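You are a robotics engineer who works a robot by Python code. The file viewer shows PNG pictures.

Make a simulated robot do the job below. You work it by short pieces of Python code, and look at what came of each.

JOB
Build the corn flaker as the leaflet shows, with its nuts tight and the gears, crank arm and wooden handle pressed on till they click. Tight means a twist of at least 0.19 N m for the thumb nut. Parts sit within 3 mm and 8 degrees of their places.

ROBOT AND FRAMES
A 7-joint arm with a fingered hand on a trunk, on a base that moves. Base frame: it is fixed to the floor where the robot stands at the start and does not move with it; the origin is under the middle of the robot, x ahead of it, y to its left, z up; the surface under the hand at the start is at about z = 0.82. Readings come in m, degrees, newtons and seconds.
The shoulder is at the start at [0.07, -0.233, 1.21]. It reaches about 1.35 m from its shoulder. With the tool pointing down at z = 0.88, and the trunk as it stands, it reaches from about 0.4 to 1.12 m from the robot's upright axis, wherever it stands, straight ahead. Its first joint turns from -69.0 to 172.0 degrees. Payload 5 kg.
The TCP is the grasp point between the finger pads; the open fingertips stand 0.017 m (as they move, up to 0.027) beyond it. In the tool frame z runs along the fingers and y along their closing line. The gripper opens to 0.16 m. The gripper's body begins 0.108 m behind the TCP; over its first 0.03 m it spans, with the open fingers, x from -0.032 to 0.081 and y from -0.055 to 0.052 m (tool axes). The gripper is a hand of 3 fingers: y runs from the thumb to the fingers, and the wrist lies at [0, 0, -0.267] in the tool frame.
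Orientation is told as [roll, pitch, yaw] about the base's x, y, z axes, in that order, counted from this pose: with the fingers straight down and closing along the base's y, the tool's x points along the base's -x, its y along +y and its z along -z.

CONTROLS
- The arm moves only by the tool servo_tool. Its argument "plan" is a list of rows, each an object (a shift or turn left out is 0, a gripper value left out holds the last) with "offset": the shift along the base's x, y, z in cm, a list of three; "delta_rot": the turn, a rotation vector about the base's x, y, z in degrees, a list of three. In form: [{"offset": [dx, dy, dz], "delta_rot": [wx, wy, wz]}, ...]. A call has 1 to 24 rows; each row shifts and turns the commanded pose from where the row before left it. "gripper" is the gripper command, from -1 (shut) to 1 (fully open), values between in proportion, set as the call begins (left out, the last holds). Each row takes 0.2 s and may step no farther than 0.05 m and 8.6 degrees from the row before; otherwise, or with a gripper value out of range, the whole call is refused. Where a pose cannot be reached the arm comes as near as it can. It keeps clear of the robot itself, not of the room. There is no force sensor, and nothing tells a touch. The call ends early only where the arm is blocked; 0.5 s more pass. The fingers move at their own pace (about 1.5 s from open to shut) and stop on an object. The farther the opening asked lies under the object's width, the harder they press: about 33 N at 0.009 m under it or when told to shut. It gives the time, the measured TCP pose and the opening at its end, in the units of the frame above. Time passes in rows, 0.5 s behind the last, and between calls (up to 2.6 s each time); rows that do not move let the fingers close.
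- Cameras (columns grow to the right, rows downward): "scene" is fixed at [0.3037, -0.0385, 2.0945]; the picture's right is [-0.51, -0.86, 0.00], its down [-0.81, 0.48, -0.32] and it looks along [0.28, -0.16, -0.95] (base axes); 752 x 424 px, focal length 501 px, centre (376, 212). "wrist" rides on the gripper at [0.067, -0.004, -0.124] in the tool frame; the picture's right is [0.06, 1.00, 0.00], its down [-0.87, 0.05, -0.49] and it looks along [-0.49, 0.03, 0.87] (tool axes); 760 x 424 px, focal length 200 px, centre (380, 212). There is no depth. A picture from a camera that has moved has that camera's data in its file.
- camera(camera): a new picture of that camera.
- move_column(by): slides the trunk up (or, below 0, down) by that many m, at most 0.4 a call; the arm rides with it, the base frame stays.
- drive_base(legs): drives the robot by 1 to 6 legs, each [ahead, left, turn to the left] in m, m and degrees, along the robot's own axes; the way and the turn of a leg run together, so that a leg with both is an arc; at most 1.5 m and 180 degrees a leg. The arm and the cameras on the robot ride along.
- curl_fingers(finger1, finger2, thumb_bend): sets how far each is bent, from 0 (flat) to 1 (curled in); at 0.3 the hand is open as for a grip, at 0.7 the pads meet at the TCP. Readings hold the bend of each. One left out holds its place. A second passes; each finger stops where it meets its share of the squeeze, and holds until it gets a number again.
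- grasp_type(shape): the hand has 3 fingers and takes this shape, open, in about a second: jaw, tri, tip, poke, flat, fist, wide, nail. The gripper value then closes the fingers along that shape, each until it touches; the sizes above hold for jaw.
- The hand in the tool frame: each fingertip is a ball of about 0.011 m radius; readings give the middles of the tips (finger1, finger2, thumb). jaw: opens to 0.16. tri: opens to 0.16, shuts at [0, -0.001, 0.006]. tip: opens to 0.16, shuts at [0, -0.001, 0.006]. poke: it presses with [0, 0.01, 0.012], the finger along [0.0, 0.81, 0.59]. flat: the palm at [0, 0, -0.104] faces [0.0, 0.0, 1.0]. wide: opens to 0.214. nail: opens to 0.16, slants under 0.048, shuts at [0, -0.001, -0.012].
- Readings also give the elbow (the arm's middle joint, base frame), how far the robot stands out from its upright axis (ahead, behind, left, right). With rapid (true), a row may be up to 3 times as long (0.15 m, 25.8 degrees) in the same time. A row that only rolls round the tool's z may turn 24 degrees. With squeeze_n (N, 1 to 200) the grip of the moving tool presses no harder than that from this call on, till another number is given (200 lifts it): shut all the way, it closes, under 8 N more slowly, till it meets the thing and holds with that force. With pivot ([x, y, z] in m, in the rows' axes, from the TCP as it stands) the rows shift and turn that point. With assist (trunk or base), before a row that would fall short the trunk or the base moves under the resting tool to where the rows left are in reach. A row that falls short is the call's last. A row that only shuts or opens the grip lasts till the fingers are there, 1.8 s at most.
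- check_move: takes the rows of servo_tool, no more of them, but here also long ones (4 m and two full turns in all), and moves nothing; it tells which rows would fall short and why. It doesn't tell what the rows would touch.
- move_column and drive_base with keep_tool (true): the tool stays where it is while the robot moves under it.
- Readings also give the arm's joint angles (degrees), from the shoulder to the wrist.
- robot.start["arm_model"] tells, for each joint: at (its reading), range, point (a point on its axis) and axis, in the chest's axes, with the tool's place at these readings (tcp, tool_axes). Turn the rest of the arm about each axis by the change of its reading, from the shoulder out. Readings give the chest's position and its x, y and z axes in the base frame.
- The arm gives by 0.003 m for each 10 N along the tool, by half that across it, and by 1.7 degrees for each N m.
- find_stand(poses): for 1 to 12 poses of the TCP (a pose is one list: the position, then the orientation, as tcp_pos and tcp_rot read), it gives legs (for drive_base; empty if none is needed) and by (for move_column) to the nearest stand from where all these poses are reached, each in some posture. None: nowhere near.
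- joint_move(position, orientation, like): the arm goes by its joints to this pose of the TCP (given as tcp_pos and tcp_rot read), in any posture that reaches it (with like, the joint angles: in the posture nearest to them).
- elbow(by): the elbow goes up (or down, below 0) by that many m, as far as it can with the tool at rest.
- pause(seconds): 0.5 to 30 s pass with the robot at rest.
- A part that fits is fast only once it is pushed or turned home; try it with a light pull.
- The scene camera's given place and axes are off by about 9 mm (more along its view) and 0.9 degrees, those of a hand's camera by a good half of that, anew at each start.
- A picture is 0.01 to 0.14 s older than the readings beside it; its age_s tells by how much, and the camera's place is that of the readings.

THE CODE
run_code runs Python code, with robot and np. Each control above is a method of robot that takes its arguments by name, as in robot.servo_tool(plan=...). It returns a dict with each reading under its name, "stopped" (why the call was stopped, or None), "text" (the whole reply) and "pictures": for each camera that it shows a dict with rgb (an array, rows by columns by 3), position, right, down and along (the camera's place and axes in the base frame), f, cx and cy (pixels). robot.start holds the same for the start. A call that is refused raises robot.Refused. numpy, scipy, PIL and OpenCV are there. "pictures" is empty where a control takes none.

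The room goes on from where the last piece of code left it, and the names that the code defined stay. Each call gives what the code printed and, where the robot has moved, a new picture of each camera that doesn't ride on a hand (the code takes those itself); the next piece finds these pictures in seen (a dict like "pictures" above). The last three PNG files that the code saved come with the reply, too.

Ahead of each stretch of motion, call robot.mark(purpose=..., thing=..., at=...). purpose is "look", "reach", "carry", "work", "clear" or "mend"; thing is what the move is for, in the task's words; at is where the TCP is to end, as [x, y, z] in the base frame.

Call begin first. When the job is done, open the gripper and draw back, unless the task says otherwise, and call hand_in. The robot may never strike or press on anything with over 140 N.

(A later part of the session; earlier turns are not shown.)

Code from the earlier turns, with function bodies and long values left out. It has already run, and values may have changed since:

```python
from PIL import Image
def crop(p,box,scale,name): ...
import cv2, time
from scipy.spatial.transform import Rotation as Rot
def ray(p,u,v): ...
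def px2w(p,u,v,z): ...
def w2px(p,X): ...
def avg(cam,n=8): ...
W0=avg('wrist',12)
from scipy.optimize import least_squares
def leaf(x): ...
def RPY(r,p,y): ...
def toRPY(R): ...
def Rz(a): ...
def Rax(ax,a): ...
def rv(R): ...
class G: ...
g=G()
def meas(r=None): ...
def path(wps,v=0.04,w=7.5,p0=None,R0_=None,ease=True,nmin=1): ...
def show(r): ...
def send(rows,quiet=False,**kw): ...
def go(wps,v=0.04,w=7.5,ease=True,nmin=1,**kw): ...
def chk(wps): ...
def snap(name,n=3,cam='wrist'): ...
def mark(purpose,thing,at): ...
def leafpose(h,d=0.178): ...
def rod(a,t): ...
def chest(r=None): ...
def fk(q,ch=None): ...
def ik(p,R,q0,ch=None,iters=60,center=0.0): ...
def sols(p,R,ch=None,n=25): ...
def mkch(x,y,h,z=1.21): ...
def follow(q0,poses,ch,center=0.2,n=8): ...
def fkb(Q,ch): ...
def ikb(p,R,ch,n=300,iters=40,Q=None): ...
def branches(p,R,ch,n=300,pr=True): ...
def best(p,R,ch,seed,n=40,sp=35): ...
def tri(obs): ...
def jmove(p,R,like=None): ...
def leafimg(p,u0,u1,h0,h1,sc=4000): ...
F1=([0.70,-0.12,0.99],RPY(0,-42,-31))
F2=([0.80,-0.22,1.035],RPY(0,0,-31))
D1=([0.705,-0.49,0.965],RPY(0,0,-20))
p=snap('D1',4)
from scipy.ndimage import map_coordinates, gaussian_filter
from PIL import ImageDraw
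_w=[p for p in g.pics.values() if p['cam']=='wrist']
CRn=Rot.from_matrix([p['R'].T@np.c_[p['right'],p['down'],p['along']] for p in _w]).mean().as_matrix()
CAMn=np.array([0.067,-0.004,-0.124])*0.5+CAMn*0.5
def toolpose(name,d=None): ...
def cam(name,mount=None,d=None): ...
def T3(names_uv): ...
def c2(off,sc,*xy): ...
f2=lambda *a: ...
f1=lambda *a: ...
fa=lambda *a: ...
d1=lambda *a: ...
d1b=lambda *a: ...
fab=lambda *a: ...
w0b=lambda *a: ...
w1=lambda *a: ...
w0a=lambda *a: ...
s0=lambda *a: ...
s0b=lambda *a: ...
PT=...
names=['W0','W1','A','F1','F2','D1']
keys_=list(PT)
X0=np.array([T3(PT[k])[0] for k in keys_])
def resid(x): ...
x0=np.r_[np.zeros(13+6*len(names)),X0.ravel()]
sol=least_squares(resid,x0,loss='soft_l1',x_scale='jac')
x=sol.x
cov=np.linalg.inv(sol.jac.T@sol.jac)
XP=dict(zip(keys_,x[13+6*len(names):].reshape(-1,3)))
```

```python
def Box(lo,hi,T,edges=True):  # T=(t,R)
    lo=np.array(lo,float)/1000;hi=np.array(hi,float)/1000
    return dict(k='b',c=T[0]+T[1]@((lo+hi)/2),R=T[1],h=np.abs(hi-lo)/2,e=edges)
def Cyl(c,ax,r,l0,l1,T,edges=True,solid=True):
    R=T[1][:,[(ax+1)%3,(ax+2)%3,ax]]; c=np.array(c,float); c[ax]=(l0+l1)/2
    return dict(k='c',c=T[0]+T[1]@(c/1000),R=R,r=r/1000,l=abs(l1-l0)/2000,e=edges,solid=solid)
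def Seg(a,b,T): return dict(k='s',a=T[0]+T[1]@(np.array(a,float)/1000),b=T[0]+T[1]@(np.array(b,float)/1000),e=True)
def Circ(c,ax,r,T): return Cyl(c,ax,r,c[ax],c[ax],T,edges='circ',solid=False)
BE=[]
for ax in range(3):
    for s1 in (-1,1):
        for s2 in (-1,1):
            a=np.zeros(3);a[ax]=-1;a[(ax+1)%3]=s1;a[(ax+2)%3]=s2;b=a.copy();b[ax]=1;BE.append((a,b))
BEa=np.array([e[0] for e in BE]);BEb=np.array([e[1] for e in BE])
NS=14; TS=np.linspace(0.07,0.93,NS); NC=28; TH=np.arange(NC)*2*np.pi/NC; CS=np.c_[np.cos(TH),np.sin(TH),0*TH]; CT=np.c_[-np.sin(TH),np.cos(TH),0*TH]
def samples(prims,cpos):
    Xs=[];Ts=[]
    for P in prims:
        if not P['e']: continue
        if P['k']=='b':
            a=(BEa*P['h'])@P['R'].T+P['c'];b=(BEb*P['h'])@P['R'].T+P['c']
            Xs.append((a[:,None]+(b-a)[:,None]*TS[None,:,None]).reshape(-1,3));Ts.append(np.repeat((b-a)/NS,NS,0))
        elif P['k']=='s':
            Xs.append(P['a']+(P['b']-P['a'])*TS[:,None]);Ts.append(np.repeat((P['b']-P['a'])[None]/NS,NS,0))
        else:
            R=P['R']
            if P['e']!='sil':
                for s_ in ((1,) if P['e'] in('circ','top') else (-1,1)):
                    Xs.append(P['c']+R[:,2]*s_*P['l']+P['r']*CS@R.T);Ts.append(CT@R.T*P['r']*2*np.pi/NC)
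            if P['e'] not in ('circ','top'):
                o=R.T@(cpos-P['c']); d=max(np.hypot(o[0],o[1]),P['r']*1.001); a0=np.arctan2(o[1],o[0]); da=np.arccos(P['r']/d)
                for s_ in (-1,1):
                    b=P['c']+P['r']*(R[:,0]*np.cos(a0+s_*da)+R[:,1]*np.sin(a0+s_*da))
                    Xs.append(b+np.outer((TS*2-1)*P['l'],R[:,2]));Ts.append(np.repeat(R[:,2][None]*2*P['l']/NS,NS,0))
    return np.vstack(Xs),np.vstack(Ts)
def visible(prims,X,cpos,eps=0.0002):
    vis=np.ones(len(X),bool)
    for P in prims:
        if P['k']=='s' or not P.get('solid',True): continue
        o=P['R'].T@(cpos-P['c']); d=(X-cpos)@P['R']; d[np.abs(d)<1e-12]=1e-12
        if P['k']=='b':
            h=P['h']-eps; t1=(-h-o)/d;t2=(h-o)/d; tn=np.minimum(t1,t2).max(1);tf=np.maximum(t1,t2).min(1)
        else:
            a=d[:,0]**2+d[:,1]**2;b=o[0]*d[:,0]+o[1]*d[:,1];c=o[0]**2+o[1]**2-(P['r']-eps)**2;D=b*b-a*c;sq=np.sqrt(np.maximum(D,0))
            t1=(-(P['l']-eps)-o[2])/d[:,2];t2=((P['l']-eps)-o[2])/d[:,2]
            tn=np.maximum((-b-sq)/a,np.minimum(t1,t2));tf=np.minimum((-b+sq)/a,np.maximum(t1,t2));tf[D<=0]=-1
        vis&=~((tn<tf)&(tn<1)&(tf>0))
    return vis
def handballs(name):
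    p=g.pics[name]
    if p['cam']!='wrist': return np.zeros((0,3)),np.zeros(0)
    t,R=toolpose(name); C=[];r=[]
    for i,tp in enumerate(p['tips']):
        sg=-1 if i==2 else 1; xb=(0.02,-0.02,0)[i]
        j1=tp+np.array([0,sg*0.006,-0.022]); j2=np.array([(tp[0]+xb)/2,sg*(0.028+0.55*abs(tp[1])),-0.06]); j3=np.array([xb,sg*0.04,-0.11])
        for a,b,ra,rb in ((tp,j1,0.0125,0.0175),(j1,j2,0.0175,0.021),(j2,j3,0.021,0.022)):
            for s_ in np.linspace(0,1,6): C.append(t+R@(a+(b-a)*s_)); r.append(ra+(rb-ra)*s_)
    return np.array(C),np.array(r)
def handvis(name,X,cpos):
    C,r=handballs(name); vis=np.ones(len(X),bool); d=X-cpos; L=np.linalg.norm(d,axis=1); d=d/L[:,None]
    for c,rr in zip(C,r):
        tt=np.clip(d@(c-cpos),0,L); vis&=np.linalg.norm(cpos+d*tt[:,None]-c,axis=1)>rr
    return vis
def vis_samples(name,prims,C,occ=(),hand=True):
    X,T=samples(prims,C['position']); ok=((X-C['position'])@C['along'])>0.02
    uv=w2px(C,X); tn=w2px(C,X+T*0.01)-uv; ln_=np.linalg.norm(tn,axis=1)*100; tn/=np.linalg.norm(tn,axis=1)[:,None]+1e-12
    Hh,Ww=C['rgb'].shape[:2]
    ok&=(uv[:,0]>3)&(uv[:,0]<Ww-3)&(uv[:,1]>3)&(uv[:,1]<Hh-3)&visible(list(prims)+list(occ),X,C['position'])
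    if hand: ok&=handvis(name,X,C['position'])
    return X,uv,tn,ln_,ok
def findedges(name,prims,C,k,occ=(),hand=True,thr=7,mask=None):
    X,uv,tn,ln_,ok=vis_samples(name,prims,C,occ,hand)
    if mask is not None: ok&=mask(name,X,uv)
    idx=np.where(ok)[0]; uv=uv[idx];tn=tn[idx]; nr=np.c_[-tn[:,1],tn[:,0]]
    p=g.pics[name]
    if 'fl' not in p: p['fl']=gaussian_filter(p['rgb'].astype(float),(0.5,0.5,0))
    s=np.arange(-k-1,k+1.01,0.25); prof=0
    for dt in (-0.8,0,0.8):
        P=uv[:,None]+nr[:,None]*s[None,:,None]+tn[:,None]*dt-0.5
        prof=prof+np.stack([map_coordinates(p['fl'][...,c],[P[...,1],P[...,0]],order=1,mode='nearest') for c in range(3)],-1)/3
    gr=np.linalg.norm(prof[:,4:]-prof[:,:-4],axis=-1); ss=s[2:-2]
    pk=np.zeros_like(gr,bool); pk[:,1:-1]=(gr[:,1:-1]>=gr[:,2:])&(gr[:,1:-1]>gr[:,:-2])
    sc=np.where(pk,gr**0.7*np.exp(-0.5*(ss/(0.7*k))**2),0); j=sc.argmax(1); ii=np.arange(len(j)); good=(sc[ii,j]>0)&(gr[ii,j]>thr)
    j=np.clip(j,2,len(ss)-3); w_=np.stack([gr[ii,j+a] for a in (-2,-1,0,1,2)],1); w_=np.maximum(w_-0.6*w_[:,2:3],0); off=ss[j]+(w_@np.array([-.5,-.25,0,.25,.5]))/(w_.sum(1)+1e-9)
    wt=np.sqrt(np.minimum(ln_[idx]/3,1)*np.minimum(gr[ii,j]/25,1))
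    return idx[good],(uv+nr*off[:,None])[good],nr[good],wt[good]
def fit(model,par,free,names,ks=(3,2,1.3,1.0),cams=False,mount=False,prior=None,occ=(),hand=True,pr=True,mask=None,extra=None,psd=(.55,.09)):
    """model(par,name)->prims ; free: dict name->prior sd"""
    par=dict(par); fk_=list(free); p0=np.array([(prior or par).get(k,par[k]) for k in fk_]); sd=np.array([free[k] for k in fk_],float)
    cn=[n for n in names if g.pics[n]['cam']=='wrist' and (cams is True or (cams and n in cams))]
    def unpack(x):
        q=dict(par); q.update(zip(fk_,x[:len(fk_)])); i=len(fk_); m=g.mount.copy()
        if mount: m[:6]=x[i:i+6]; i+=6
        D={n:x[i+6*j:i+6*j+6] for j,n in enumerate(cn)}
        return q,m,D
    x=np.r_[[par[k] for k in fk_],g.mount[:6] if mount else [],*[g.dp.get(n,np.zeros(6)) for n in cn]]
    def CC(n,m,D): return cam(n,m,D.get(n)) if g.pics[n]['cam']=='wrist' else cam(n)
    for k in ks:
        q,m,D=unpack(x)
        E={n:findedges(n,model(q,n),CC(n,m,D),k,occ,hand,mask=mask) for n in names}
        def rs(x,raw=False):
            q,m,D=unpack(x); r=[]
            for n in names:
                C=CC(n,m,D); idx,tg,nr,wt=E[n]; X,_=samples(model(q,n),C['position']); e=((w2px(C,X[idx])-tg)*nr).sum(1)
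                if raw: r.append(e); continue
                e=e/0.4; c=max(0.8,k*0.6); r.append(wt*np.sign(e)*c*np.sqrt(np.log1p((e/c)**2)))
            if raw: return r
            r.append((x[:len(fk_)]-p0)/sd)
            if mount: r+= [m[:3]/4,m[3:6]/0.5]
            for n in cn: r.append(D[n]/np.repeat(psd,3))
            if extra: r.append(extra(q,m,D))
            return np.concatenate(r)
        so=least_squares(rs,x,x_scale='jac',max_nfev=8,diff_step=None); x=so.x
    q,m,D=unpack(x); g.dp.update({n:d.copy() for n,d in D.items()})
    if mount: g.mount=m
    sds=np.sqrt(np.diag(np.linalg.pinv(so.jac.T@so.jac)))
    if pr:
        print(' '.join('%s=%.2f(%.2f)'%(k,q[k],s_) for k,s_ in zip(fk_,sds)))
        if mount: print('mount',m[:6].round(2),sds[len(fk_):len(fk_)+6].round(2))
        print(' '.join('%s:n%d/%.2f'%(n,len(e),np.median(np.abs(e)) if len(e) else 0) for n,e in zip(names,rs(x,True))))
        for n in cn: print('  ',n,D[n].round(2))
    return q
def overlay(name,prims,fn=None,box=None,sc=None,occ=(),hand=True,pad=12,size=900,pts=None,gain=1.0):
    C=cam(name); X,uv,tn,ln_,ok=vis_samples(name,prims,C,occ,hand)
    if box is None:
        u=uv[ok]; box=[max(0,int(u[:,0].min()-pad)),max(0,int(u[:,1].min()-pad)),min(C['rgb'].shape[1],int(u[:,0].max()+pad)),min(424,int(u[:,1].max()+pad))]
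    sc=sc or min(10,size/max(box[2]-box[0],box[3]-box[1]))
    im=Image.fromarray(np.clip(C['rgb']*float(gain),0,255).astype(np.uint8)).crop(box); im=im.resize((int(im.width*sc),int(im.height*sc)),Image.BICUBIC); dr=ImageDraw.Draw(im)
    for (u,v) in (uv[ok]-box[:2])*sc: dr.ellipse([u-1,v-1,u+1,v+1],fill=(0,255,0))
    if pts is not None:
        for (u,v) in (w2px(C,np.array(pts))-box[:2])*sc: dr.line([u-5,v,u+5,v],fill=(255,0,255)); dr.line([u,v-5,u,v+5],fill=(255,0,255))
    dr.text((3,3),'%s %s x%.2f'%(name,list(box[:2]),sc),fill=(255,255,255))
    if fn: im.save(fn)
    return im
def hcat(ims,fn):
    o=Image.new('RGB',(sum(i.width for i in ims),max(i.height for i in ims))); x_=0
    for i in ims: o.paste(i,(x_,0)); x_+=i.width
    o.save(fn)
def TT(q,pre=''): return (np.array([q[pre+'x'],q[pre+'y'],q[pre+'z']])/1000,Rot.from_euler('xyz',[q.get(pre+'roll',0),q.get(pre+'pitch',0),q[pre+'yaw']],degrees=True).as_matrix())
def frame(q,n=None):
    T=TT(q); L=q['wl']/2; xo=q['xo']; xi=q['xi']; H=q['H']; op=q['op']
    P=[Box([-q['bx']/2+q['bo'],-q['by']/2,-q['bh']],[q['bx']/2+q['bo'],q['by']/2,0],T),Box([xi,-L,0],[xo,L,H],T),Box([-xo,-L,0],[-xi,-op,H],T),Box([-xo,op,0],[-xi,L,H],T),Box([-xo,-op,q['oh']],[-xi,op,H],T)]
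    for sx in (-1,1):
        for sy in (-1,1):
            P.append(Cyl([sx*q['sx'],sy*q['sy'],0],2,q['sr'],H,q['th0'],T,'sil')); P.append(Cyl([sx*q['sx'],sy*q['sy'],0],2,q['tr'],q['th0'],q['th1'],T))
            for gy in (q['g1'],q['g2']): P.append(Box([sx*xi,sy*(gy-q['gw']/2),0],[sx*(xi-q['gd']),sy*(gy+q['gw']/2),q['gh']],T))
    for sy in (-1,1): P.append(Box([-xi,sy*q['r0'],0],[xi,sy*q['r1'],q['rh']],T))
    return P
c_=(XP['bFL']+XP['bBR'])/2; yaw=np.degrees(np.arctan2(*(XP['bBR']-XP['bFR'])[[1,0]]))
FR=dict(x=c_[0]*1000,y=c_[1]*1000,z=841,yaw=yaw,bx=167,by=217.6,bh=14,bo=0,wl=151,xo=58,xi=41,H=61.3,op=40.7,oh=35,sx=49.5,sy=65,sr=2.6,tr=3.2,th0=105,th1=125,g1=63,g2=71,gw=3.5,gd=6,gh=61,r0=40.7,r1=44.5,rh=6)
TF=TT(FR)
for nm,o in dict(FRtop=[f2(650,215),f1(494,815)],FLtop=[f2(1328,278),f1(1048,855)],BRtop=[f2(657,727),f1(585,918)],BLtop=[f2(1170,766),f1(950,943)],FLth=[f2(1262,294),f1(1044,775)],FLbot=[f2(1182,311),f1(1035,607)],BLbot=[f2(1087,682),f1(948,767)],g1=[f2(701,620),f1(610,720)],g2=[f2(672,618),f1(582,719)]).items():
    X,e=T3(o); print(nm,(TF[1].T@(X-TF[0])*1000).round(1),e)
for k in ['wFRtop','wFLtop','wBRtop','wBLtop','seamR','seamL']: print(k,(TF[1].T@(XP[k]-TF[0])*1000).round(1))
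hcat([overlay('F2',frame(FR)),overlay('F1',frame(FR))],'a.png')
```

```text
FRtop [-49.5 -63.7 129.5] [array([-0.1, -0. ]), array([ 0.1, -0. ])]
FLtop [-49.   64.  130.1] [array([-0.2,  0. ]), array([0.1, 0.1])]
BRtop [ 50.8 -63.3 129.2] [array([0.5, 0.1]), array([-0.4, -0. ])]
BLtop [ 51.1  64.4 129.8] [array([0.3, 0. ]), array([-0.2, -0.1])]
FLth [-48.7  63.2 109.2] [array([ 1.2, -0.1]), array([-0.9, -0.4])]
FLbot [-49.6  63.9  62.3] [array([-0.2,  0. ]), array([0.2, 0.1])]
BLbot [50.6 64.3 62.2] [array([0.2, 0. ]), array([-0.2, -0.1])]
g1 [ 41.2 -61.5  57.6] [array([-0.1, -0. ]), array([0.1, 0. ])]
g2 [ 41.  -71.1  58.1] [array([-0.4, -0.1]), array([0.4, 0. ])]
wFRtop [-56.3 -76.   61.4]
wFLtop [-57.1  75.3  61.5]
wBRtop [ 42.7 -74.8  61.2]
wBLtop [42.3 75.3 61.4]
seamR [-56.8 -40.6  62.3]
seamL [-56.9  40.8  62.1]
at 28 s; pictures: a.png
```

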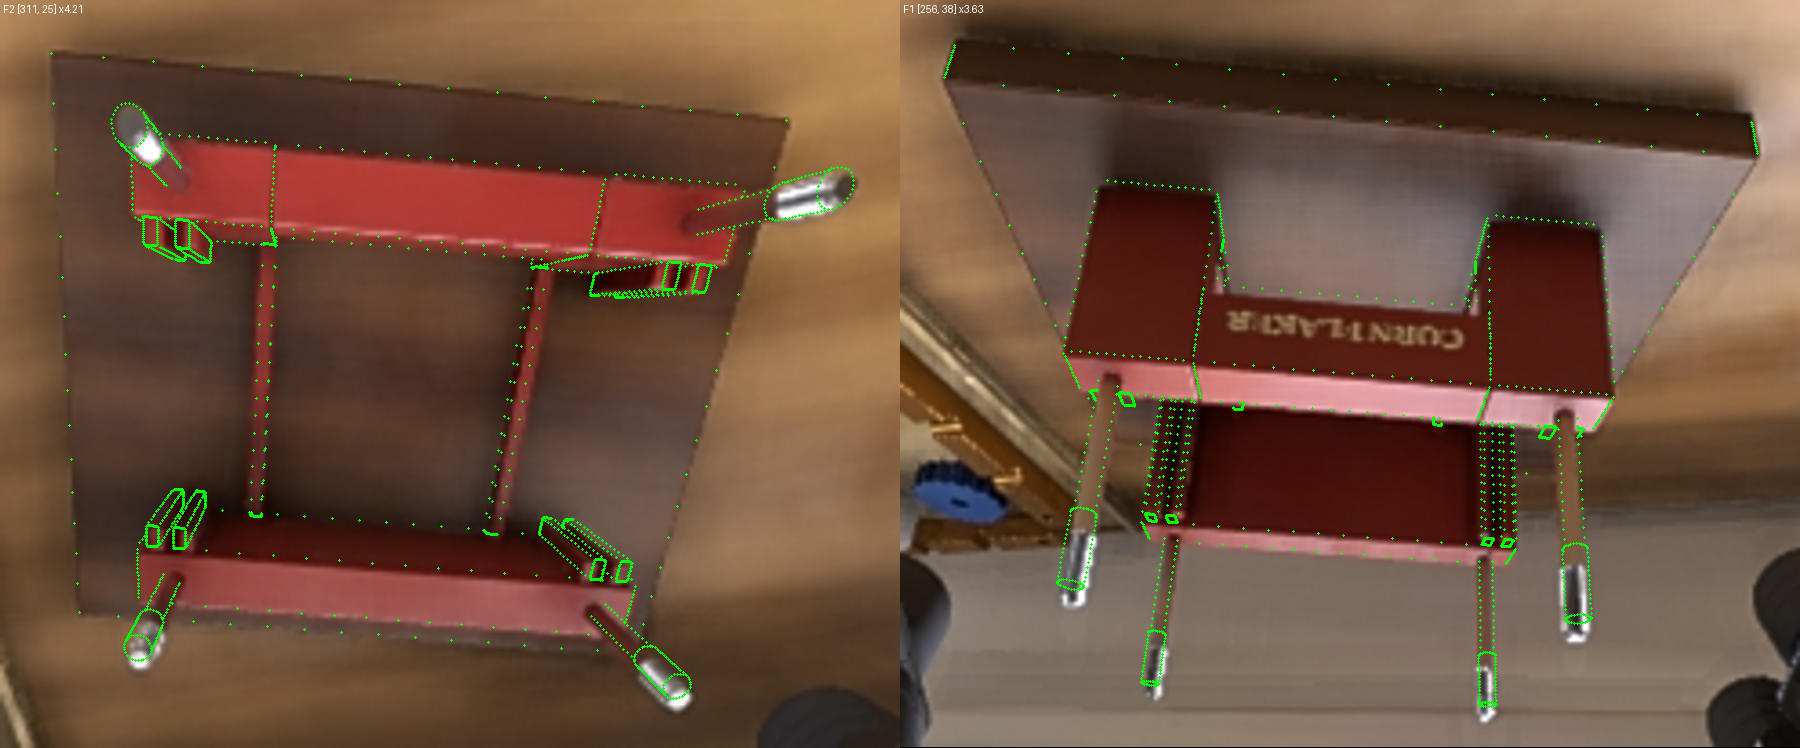

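```python
FR.update(x=FR['x']+0.6,y=FR['y']-0.36,xo=57.6,xi=42,sx=50,sy=64,th0=109,th1=129.5,g1=61.5,g2=71,gh=58,gd=5,oh=38,r0=41,r1=44.5,rh=12,tr=3.0,sr=2.5,H=61.5)
def pt_extra(q,m,D):
    r=[]
    for k in ['blue','nut1','barAh1','barAh2','yellow','nut2','nut3','plate1','plate2']:
        obs=[(cam(n,m,D.get(n)),uv_) for n,uv_ in PT[k] if n!='S0']; X,_=tri(obs)
        r+=[(w2px(C,X)-uv_)/0.25 for C,uv_ in obs]
    return np.concatenate(r)
t0=time.time()
FR=fit(frame,FR,{k:3 for k in FR if k!='bo'},['F1','F2','A','D1','W0','W1'],ks=(2,1.3,1.0),cams=True,mount=True,extra=pt_extra)
print(time.time()-t0)
hcat([overlay('F2',frame(FR)),overlay('F1',frame(FR))],'a.png')
for nm,o in dict(dFR=[d1b(490,848),fab(790,676),w0b(186,808)],dFL=[d1b(831,814),fab(1016,678),w0b(374,858)],dBR=[d1b(556,1186),fab(958,918),w0b(144,1020)],dBL=[d1b(842,1166),fab(1148,920),w0b(317,1062)],kFR=[d1b(616,740),fab(858,612)],kFL=[d1b(688,735),fab(905,600)],dFLb=[d1b(808,783),fab(1066,645)]).items():
    X,e=T3(o); XP[nm]=X; print(nm,X.round(4),e)
```

```text
x=771.70(0.92) y=-169.97(1.28) z=841.83(0.95) yaw=-31.18(0.09) bx=168.63(0.26) by=218.60(0.33) bh=16.64(0.21) wl=151.24(0.24) xo=57.79(0.09) xi=42.08(0.06) H=61.16(0.13) op=40.54(0.10) oh=35.96(0.17) sx=50.07(0.08) sy=64.12(0.10) sr=2.81(0.04) tr=2.94(0.04) th0=109.85(0.24) th1=129.07(0.22) g1=61.42(0.11) g2=70.67(0.12) gw=4.10(0.10) gd=5.92(0.04) gh=57.55(0.13) r0=40.93(0.09) r1=45.19(0.11) rh=10.89(0.14)
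mount [ 6.94  1.09  2.58 -0.12 -0.1  -0.58] [0.81 1.42 1.06 0.05 0.07 0.08]
F1:n1308/0.24 F2:n1735/0.27 A:n1531/0.27 D1:n1310/0.20 W0:n528/0.22 W1:n1849/0.26
   F1 [ 0.08 -0.13 -0.24 -0.06 -0.04 -0.03]
   F2 [-0.07  0.14 -0.11  0.04 -0.1   0.13]
   A [-0.08 -0.    0.34 -0.02 -0.02  0.01]
   D1 [ 0.18 -0.01 -0.14  0.09  0.05 -0.08]
   W0 [ 0.4   0.    0.33 -0.04 -0.02 -0.03]
   W1 [-0.49 -0.02 -0.21 -0.06  0.09 -0.  ]
60.25183916091919
dFR [ 0.6891 -0.5342  0.8615] [array([ 0.4, -0.2]), array([-0.2, -0.2]), array([-0.3,  0.2])]
dFL [ 0.7043 -0.4575  0.8607] [array([-0.1,  0.5]), array([-0.2, -0.5]), array([0.1, 0.1])]
dBR [ 0.7848 -0.5536  0.8614] [array([0.1, 0.2]), array([-0., -0.]), array([-0.1, -0.1])]
dBL [ 0.7997 -0.4757  0.8627] [array([0. , 0.3]), array([ 0., -0.]), array([ 0. , -0.2])]
kFR [ 0.6761 -0.5001  0.8545] [array([0.1, 0.5]), array([-0.2, -0.4])]
kFL [ 0.678  -0.484   0.8522] [array([-0.2, -1.3]), array([0.5, 0.9])]
dFLb [ 0.7034 -0.4596  0.83  ] [array([-0. , -0.2]), array([0. , 0.1])]
at 28 s; pictures: a.png
```

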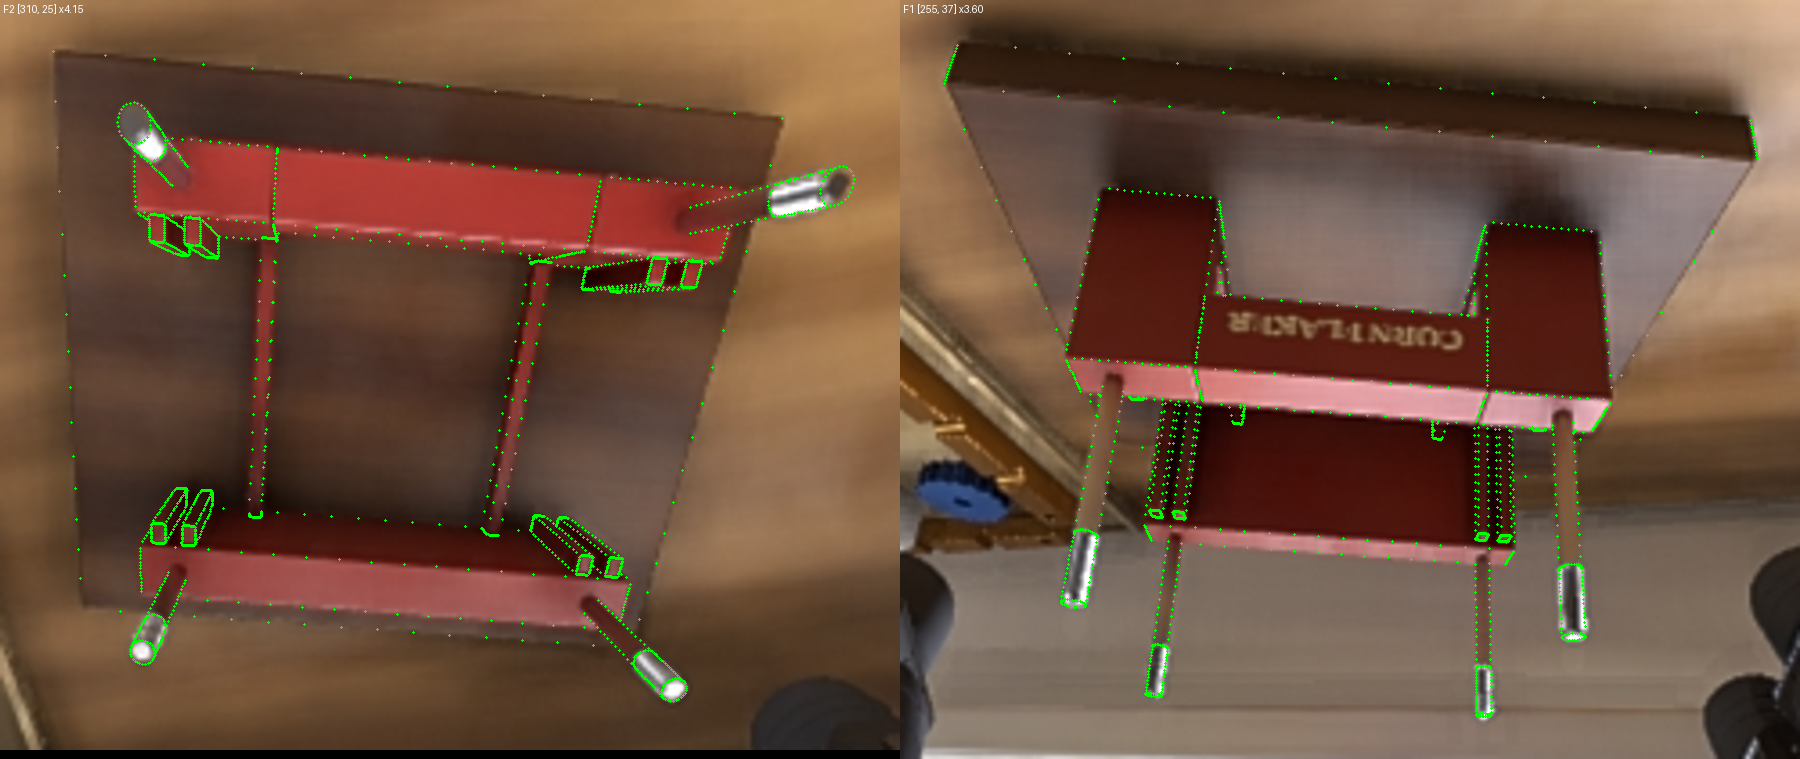

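```python
def ballcirc(name,c_tool,r):
    C=cam(name); t,R=toolpose(name); c=t+R@c_tool; d=c-C['position']; L=np.linalg.norm(d); d/=L
    a=np.cross(d,[0.3,0.5,0.8]); a/=np.linalg.norm(a); b=np.cross(d,a); th=np.linspace(0,2*np.pi,60)
    return c-d*r*r/L+r*np.sqrt(1-r*r/L/L)*(np.outer(np.cos(th),a)+np.outer(np.sin(th),b))
def tipview(name,i,tp=None,r=0.011,rad=28,sc=9):
    p=g.pics[name]; tp=p['tips'][i] if tp is None else tp; C=cam(name); uv=w2px(C,ballcirc(name,tp,r)); c=uv.mean(0).astype(int); box=[c[0]-rad,c[1]-rad,c[0]+rad,c[1]+rad]
    im=Image.fromarray(np.clip(C['rgb']*1.6,0,255).astype(np.uint8)).crop(box).resize((2*rad*sc,2*rad*sc),Image.BICUBIC); dr=ImageDraw.Draw(im)
    for u,v in (uv-box[:2])*sc: dr.ellipse([u-1,v-1,u+1,v+1],fill=(0,255,0))
    return im
tipsm=np.mean([l[2]['fingertips'] for l in g.log],0); print(tipsm.round(4),np.std([l[2]['fingertips'] for l in g.log],0).round(4))
hcat([tipview('F2',i,tipsm[i]) for i in (2,0,1)],'a.png')
def drawer(q,n=None):
    T=TT(q); L=q['L']/2;W=q['W']/2;H=q['H'];t=q['t']
    P=[Box([-L,-W,0],[L,W,H],T)]
    P+=[Seg([-L+t,s*(W-t),H],[L-t,s*(W-t),H],T) for s in (-1,1)]+[Seg([s*(L-t),-W+t,H],[s*(L-t),W-t,H],T) for s in (-1,1)]
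    P.append(Box([-L-q['kl'],-q['kw']/2,q['k0']],[-L,q['kw']/2,q['k1']],T))
    return P
c_=(XP['dFR']+XP['dFL']+XP['dBR']+XP['dBL'])/4
DR=dict(x=c_[0]*1000,y=c_[1]*1000,z=830,yaw=-11.2,L=97.5,W=78.5,H=31.5,t=2.6,kl=20,kw=16,k0=4,k1=25)
DR=fit(drawer,DR,{k:3 for k in DR},['D1','A','W0','F1','F2'],ks=(2,1.3,1.0))
hcat([overlay('D1',drawer(DR),size=700),overlay('A',drawer(DR),size=600),overlay('F1',drawer(DR),size=600)],'b.png')
```

```text
[[ 0.0155  0.0906  0.0058]
 [-0.0147  0.0898  0.0059]
 [ 0.0001 -0.0923  0.0046]] [[0. 0. 0.]
 [0. 0. 0.]
 [0. 0. 0.]]
x=744.37(0.08) y=-505.63(0.09) z=829.16(0.26) yaw=-11.55(0.09) L=96.94(0.16) W=78.76(0.16) H=34.33(0.27) t=0.50(0.09) kl=19.45(0.15) kw=15.83(0.23) k0=6.95(0.39) k1=26.37(0.31)
D1:n276/0.31 A:n290/0.24 W0:n252/0.27 F1:n251/0.22 F2:n213/0.40
at 28 s; pictures: a.png, b.png
```

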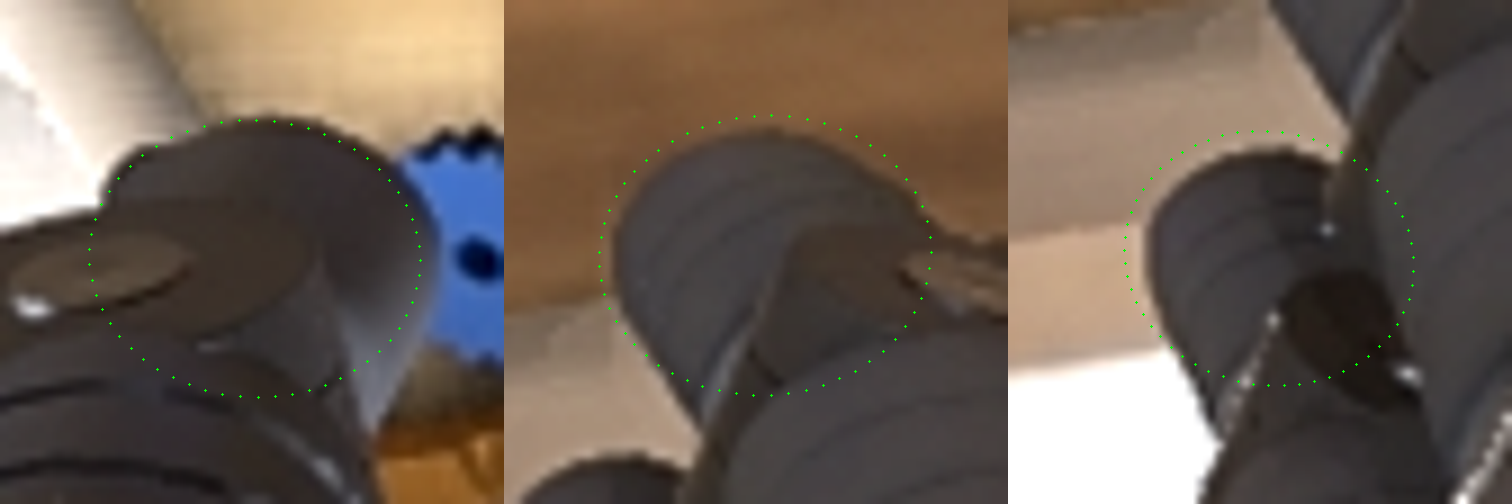

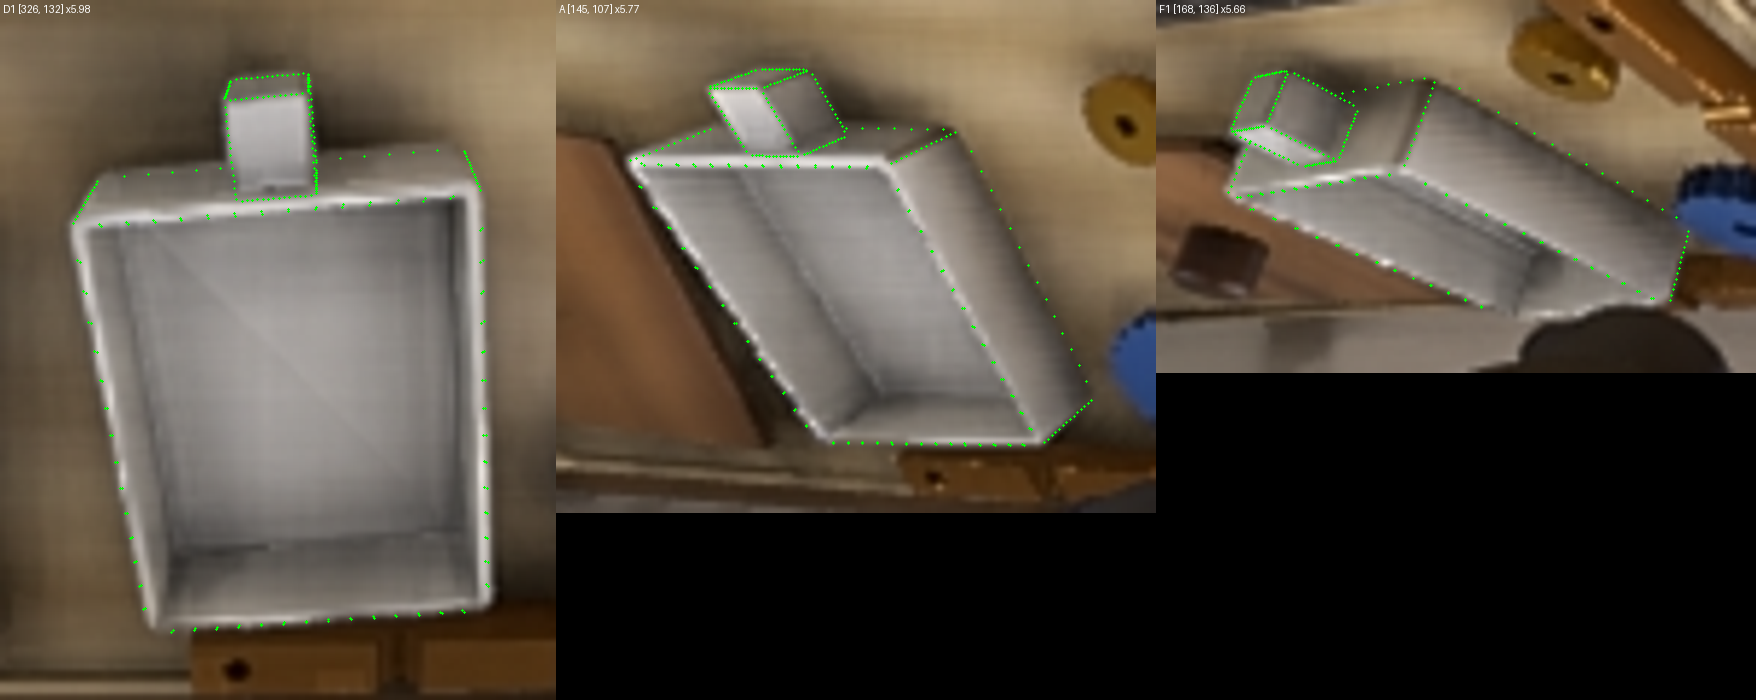

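```python
def pt_extra2(q,m,D): return np.r_[pt_extra(q,m,D),(m[1]+0.3)/0.45]
FR=fit(frame,FR,{k:3 for k in ('x','y','z','yaw')},['F1','F2','A','D1','W0','W1'],ks=(1.3,1.0),cams=True,mount=True,extra=pt_extra2)
def drawer(q,n=None):
    T=TT(q); L=q['L']/2;W=q['W']/2;H=q['H'];t=q['t']
    P=[Box([-L,-W,0],[L,W,H],T)]
    P+=[Seg([-L+t,s*(W-t),H],[L-t,s*(W-t),H],T) for s in (-1,1)]+[Seg([s*(L-t),-W+t,H],[s*(L-t),W-t,H],T) for s in (-1,1)]
    P.append(Box([-L-q['kl'],-q['kw']/2,q['k0']],[-L,q['kw']/2,q['k1']],T))
    return P
DR.update(t=3,H=32.5,L=98,x=DR['x']-0.4,y=DR['y']-1)
DR=fit(drawer,DR,{k:3 for k in DR if k!='t'},['D1','A','W0','F1','F2'],ks=(1.0,0.8))
def FW(X,Y,Z): T=TT(FR); return T[0]+T[1]@(np.array([X,Y,Z],float)/1000)
def WF(p): T=TT(FR); return T[1].T@(np.array(p)-T[0])*1000
def OW(q,X,Y,Z): T=TT(q); return T[0]+T[1]@(np.array([X,Y,Z],float)/1000)
def gw(w): return float(np.clip(w/0.16*2-1,-1,1))
from scipy.spatial.transform import Slerp
def flow(wps,rad=0.05,v=0.042,w=7.5,vend=None,vstart=None,acc=0.018):
    """rounded path; returns rows. slows at both ends"""
    P=[g.p]+[None]*len(wps); Rs=[g.R]+[None]*len(wps)
    for i,(p,R) in enumerate(wps): P[i+1]=P[i] if p is None else np.array(p,float); Rs[i+1]=Rs[i] if R is None else R
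    P=np.array(P); n=len(wps); sl=Slerp(np.arange(n+1),Rot.from_matrix(Rs)); L=np.linalg.norm(np.diff(P,axis=0),axis=1)+1e-9
    rads=rad if np.ndim(rad) else [rad]*n
    pts=[];us=[]
    def lin(u): i=min(int(u),n-1); return P[i]+(P[i+1]-P[i])*(u-i)
    u0=0
    for i in range(1,n+1):
        a=min(rads[i-1]/L[i-1],0.5) if i<n else 0
        for u in np.linspace(u0,i-a,60): pts.append(lin(u));us.append(u)
        if i<n:
            b=min(rads[i-1]/L[i],0.5); A_,B_=lin(i-a),lin(i+b)
            for s_ in np.linspace(0,1,30): pts.append((1-s_)**2*A_+2*s_*(1-s_)*P[i]+s_**2*B_); us.append((1-s_)**2*(i-a)+2*s_*(1-s_)*i+s_**2*(i+b))
            u0=i+b
    pts=np.array(pts); RR=sl(np.clip(us,0,n)); ds=np.linalg.norm(np.diff(pts,axis=0),axis=1); da=np.degrees((RR[1:]*RR[:-1].inv()).magnitude())
    de=np.maximum(ds,da/w*v); S=np.r_[0,np.cumsum(de)]; Sm=(S[1:]+S[:-1])/2
    vv=np.minimum(v,np.minimum(np.sqrt((vstart or 0.012)**2+2*acc*Sm),np.sqrt((vend or 0.010)**2+2*acc*0.6*(S[-1]-Sm))))
    tt=np.r_[0,np.cumsum(de/vv)]; N=max(1,int(np.ceil(tt[-1]))); tq=np.linspace(0,tt[-1],N+1)
    pq=np.stack([np.interp(tq,tt,pts[:,k]) for k in range(3)],1); Rq=sl(np.clip(np.interp(tq,tt,us),0,n))
    return [{'offset':[float(x) for x in (pq[i+1]-pq[i])*100],'delta_rot':[float(x) for x in np.degrees((Rq[i+1]*Rq[i].inv()).as_rotvec())]} for i in range(N)]
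def fly(wps,rad=0.05,v=0.042,w=7.5,vend=None,vstart=None,acc=0.018,**kw): return send(flow(wps,rad,v,w,vend,vstart,acc),**kw)
def grip(w=None,n=None,rows=1):
    kw={} if n is None else {'squeeze_n':n}
    r=send([{'offset':[0,0,0]}]*rows,gripper=-1.0 if w is None else gw(w),**kw); print('tips',(np.array(r['fingertips'])*1000).round(1).tolist(),r['bend']); return r
Rd=RPY(0,0,DR['yaw']); pg=OW(DR,-49+23,0,28)+Rd@np.array([0,0.001,0]); print(pg)
mark('reach','drawer',pg)
fly([(pg+[0,0,0.05],Rd),(pg,Rd)],rad=0.02,v=0.025,gripper=gw(0.102))
p=snap('D2',3); hcat([overlay('D2',drawer(DR),box=[200,40,560,330],size=1100)],'a.png'); print(g.last['fingertips'])
```

```text
x=771.16(0.71) y=-170.97(0.55) z=841.79(0.93) yaw=-31.14(0.08)
mount [ 6.97 -0.17  2.61 -0.11 -0.07 -0.6 ] [0.75 0.43 0.93 0.05 0.06 0.07]
F1:n1309/0.24 F2:n1730/0.27 A:n1532/0.27 D1:n1312/0.21 W0:n553/0.22 W1:n1843/0.26
   F1 [ 0.14 -0.17 -0.2  -0.05 -0.05 -0.03]
   F2 [ 0.07  0.12 -0.13  0.03 -0.11  0.12]
   A [-0.24  0.04  0.4  -0.02 -0.01  0.01]
   D1 [ 0.31  0.04 -0.15  0.07  0.04 -0.08]
   W0 [ 0.28  0.02  0.32 -0.04 -0.   -0.03]
   W1 [-0.54 -0.02 -0.24 -0.06  0.1  -0.  ]
x=743.41(0.09) y=-506.33(0.07) z=829.96(0.21) yaw=-11.19(0.08) L=99.32(0.15) W=79.75(0.13) H=31.96(0.24) kl=17.55(0.14) kw=15.84(0.23) k0=6.05(0.37) k1=25.39(0.27)
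D1:n274/0.29 A:n282/0.29 W0:n253/0.24 F1:n255/0.36 F2:n205/0.28
[ 0.71810138 -0.50029878  0.85796142]
t 29.9 stop None tcp [0.717, -0.4985, 0.857] [-0.2, 0.2, -11.2] w 0.1 | err mm [-1.1  1.8 -1. ] deg [-0.16  0.24 -0.01] | q [88.4, 55.2, -123.2, 91.6, -55.7, -2.2, 47.3]
[[0.0153, 0.0585, 0.0055], [-0.0148, 0.0591, 0.006], [0.0005, -0.0651, 0.0053]]
at 30 s; pictures: scene, a.png
```

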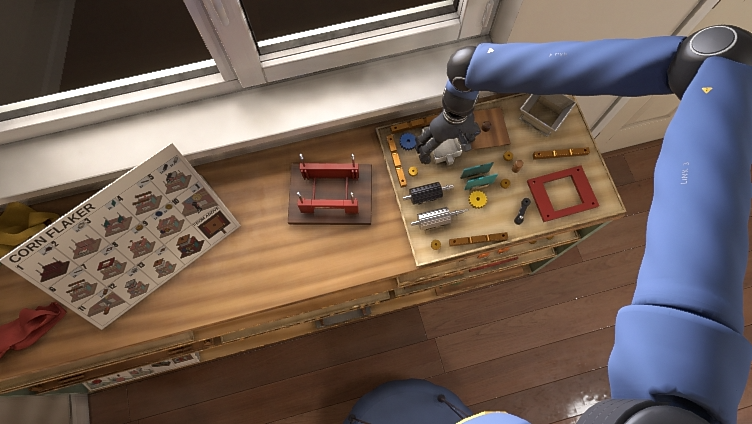

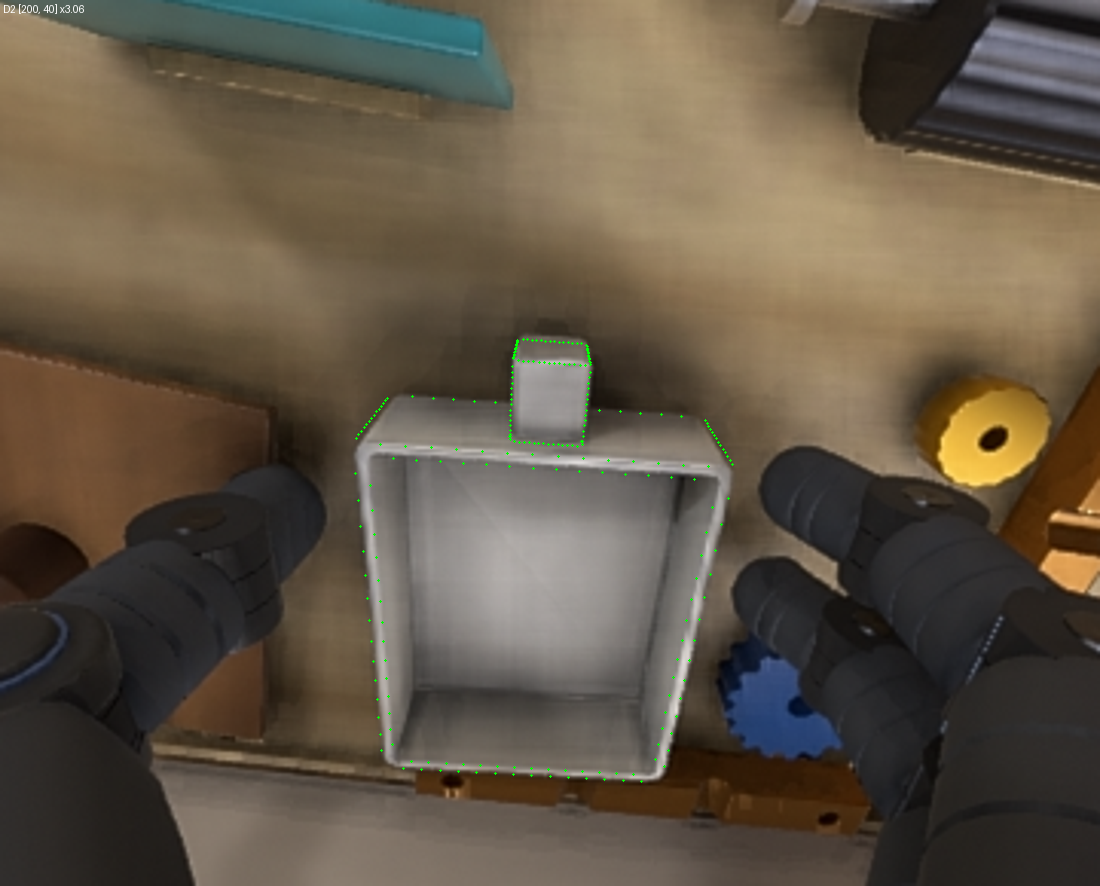

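```python
grip(n=15)
mark('carry','drawer',FW(-88,0,29))
RF=RPY(0,0,FR['yaw'])
fly([(g.p+[0,0,0.085],None),(FW(-150,-140,100),RF),(FW(-150,0,85),RF),(FW(-146,0,36),RF)],rad=[0.04,0.08,0.04,0])
p=snap('D3',3); print(g.last['fingertips'])
def rel(q,nfrom,nto):
    t0,R0_=toolpose(nfrom); t1,R1=toolpose(nto); T=TT(q); t=t1+R1@R0_.T@(T[0]-t0); R=R1@R0_.T@T[1]; e=Rot.from_matrix(R).as_euler('xyz',degrees=True)
    q=dict(q); q.update(x=t[0]*1000,y=t[1]*1000,z=t[2]*1000,roll=e[0],pitch=e[1],yaw=e[2]); return q
DRh=rel(DR,'D2','D3')
hcat([overlay('D3',drawer(DRh)+frame(FR),box=[200,40,560,330],size=1100)],'a.png')
```

```text
t 31.4 stop None tcp [0.716, -0.4989, 0.856] [0.1, 0.1, -11.2] w 0.0749 | err mm [-2.1  1.4 -2. ] deg [ 0.12  0.08 -0.01] | q [88.3, 55.4, -123.1, 91.6, -55.5, -2.1, 47.2]
tips [[14.7, 46.2, 5.9], [-14.9, 45.7, 6.6], [0.4, -51.5, 4.8]] [0.52, 0.52, 0.5]
t 35.7 stop None tcp [0.6435, -0.096, 0.8759] [0.3, 0.4, -30.9] w 0.074 | err mm [-2.7 -0.5 -1.9] deg [0.46 0.19 0.24] | q [83.9, 28.7, -114.9, 106.9, -64.3, -13.0, 107.3]
[[0.0147, 0.0462, 0.0059], [-0.0149, 0.0457, 0.0066], [0.0004, -0.0515, 0.0048]]
at 36 s; pictures: scene, a.png
```

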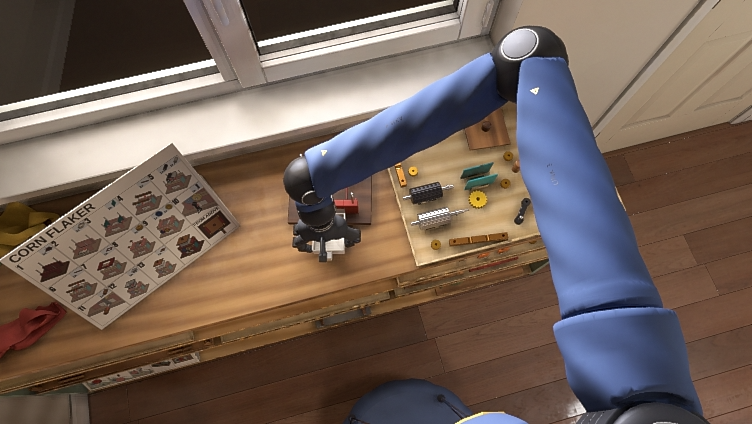

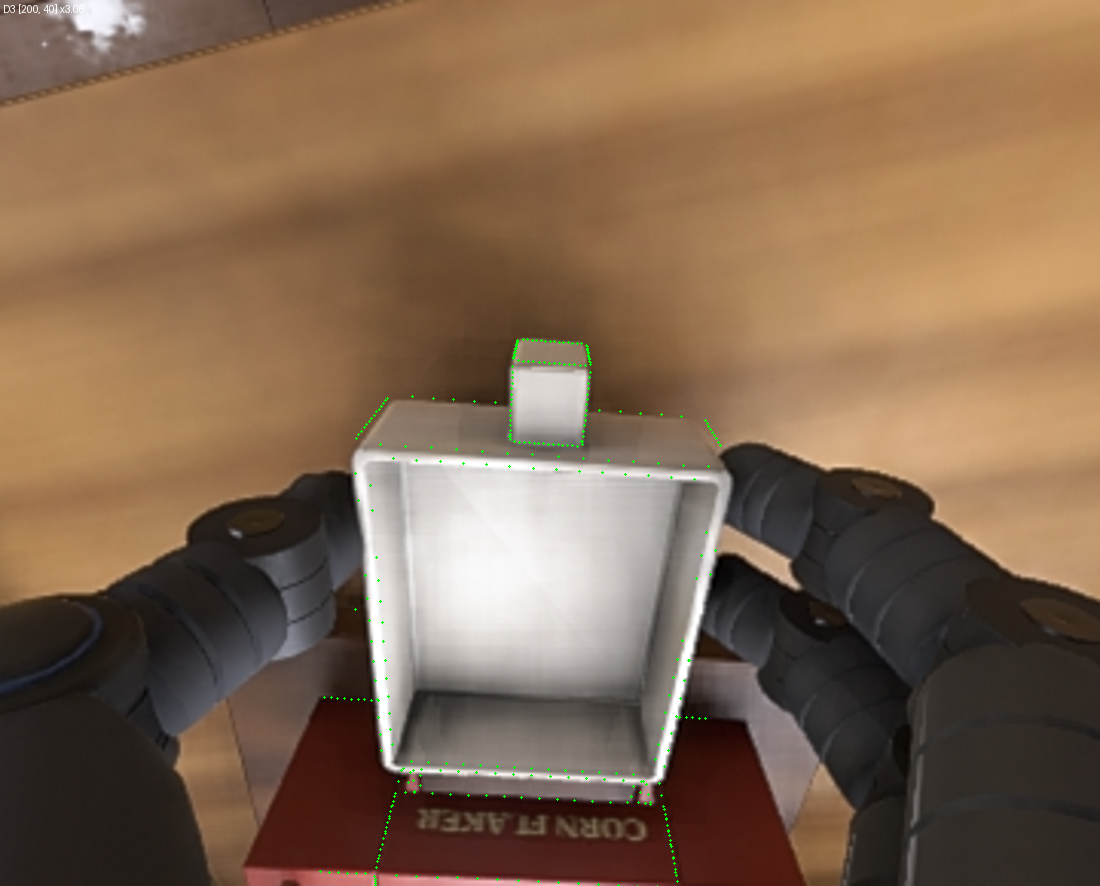

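```python
DR=fit(drawer,DR,{k:1 for k in ('L','W','H','kl','kw','k0','k1','x','y','z','yaw')},['D2','D1','A','F1'],ks=(1.0,0.8),cams=['D2'])
DRh=rel(DR,'D2','D3')
def locate(name,occ=(),model=None,ks=(2,1.3,1.0),pr=True):
    fit(lambda q,n:(model or frame(FR)),{'d':0},{'d':1},[name],ks=ks,cams=True,occ=occ,pr=pr)
def inF(q):
    T=TT(q); Tf=TT(FR); return WF(T[0]).round(2),Rot.from_matrix(Tf[1].T@T[1]).as_euler('xyz',degrees=True).round(2)
locate('D3',occ=drawer(DRh)); DRh=rel(DR,'D2','D3'); print(inF(DRh))
DRh=fit(drawer,DRh,dict(x=1.5,y=1.5,z=1,yaw=1,pitch=1,roll=1),['D3'],ks=(2,1.3,1)); print(inF(DRh))
print('tool',WF(toolpose('D3')[0]),'cmd',WF(g.p))
for l in g.log: print(((np.array(l[2]['tcp_pos'])-l[0])*1000).round(1),l[2]['chest position'],l[2]['trunk travel left (down, up)'])
```

```text
L=99.38(0.15) W=79.74(0.12) H=31.93(0.21) kl=17.48(0.12) kw=15.72(0.13) k0=5.76(0.36) k1=25.29(0.25) x=743.26(0.09) y=-506.27(0.08) z=830.20(0.20) yaw=-11.02(0.07)
D2:n213/0.26 D1:n270/0.26 A:n277/0.28 F1:n258/0.31
   D2 [ 0.26 -0.35  0.25 -0.    0.03 -0.01]
d=0.00(1.00)
D3:n534/0.22
   D3 [ 0.09 -0.45  0.03 -0.12  0.03 -0.07]
(array([-121.21,   -3.09,    6.94]), array([0.42, 0.17, 0.41]))
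x=666.30(0.13) y=-111.54(0.11) z=849.84(0.15) yaw=-30.60(0.06) pitch=0.22(0.13) roll=0.29(0.22)
D3:n214/0.25
(array([-120.49,   -3.36,    8.04]), array([0.29, 0.22, 0.54]))
tool [-147.04053852   -1.15497969   35.01327568] cmd [-1.46000000e+02 -3.55436036e-15  3.60000000e+01]
[ 0.4 -0.1 -0.5] [0.0079, -0.0006, 1.5016] [-0.89, 0.05]
[-0.3  1.2  0.2] [0.0074, -0.0001, 1.4995] [-0.89, 0.05]
[-1.8 -0.2 -1. ] [0.0079, 0.0008, 1.4979] [-0.89, 0.05]
[-2.6 -0.6 -0.2] [0.0071, -0.0036, 1.5024] [-0.89, 0.05]
[-1.9 -0.5 -1.2] [0.0074, -0.0059, 1.5013] [-0.89, 0.05]
[-0.4  0.2  0.3] [0.0059, -0.0095, 1.493] [-0.89, 0.05]
[-1.1  1.8 -1. ] [0.0071, -0.0079, 1.4953] [-0.89, 0.05]
[-2.1  1.4 -2. ] [0.0074, -0.0082, 1.4952] [-0.886, 0.054]
[-2.7 -0.5 -1.9] [0.0076, -0.0044, 1.4933] [-0.886, 0.054]
at 36 s; pictures: none, as the robot has not moved
```

```python
def Tdes(X,Y,Z,rpy=(0,0,0)): return (FW(X,Y,Z),TT(FR)[1]@Rot.from_euler('xyz',rpy,degrees=True).as_matrix())
def toolfor(Tcur,Td,name):
    """commanded tool pose that takes the held thing from Tcur (seen in picture name) to Td"""
    t,R=toolpose(name); dR=Td[1]@Tcur[1].T; tn=Td[0]+dR@(t-Tcur[0]); cp,cR=g.pics[name]['cmd']
    return cp+(tn-t),dR@cR
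p_,R_=toolfor(TT(DRh),Tdes(-111,0,1.8),'D3')
go([(p_,R_)],v=0.007)
snap('D4',3); D_=rel(DRh,'D3','D4'); locate('D4',occ=drawer(D_)); D_=rel(DRh,'D3','D4'); print(inF(D_))
D_=fit(drawer,D_,dict(x=.5,y=.5,z=.5,yaw=.5,pitch=.3,roll=.3),['D4'],ks=(1.3,1)); print(inF(D_))
hcat([overlay('D4',drawer(D_)+frame(FR),box=[270,140,490,360],size=800)],'a.png')
```

```text
t 36.3 stop None tcp [0.6548, -0.0967, 0.8692] [-0.2, 0.0, -31.5] w 0.074 | err mm [-1.4  0.4 -2.2] deg [0.19 0.14 0.18] | q [83.6, 28.1, -115.0, 105.0, -64.5, -12.7, 106.8]
d=0.00(1.00)
D4:n418/0.26
   D4 [ 0.1  -0.23  0.65 -0.05 -0.02 -0.04]
(array([-110.04,    0.6 ,    1.55]), array([-0.22, -0.11, -0.01]))
x=677.22(0.12) y=-113.47(0.10) z=843.37(0.14) yaw=-31.17(0.07) pitch=-0.01(0.12) roll=-0.08(0.19)
D4:n213/0.30
(array([-110.14,    0.63,    1.58]), array([-0.08, -0.01, -0.03]))
at 36 s; pictures: scene, a.png
```

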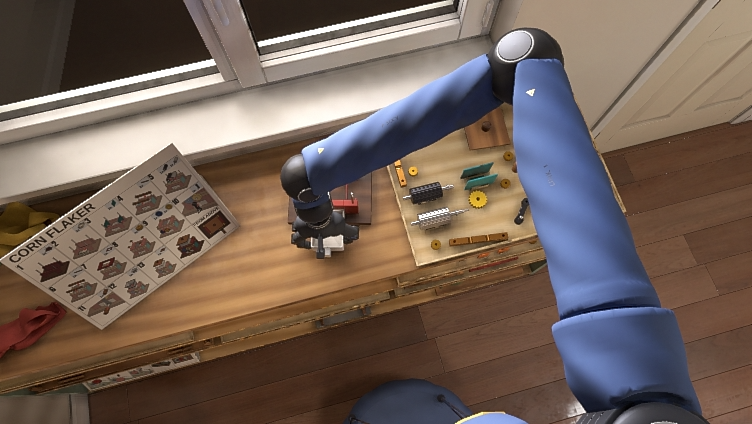

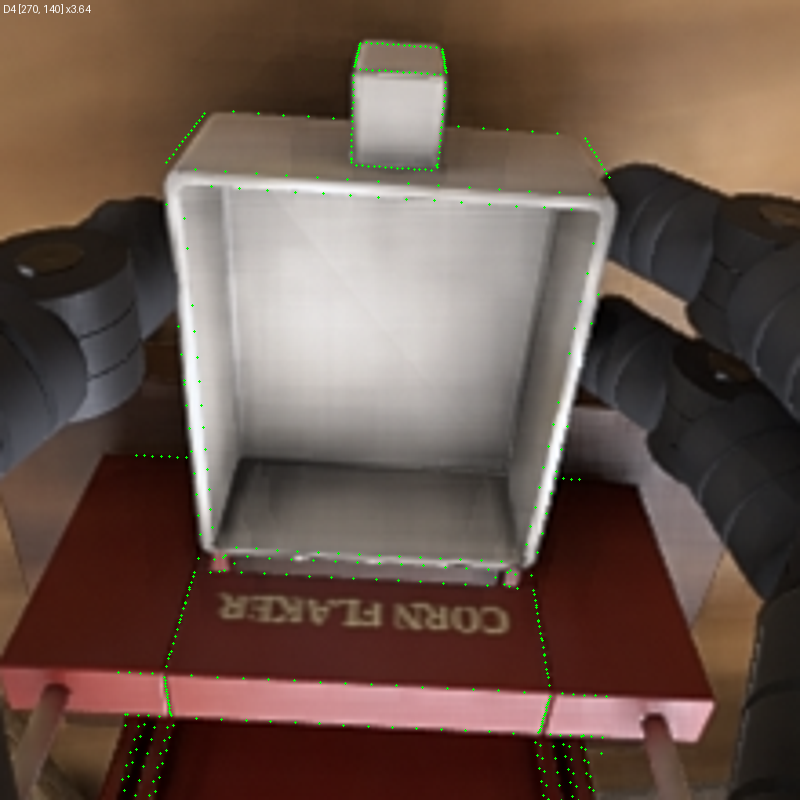

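```python
def dF(X,Y,Z): return TT(FR)[1]@np.array([X,Y,Z],float)/1000
go([(g.p+dF(5,-0.6,-0.2),None),(g.p+dF(42,-0.6,-0.6),None)],v=[0.005,0.012])
snap('D5',2); D5=rel(D_,'D4','D5'); locate('D5',occ=drawer(D5)); D5=rel(D_,'D4','D5')
D5=fit(drawer,D5,dict(x=1,y=1,z=.5,yaw=.5,pitch=.3,roll=.3),['D5'],ks=(2,1.3,1),occ=frame(FR)); print(inF(D5))
hcat([overlay('D5',drawer(D5)+frame(FR),box=[270,140,490,360],size=800)],'a.png')
```

```text
t 38.1 stop None tcp [0.6901, -0.1207, 0.8705] [-0.2, -0.3, -31.7] w 0.074 | err mm [-1.7 -1.4 -0.3] deg [ 0.04 -0.11 -0.02] | q [84.2, 29.2, -115.2, 101.3, -63.5, -10.9, 102.5]
d=0.00(1.00)
D5:n382/0.24
   D5 [ 0.79  0.75 -0.74  0.01  0.04 -0.01]
x=712.95(0.15) y=-136.65(0.15) z=843.92(0.24) yaw=-31.28(0.11) pitch=-0.40(0.19) roll=0.00(0.25)
D5:n162/0.32
(array([-67.58,  -0.73,   2.12]), array([ 0.  , -0.4 , -0.13]))
at 38 s; pictures: scene, a.png
```

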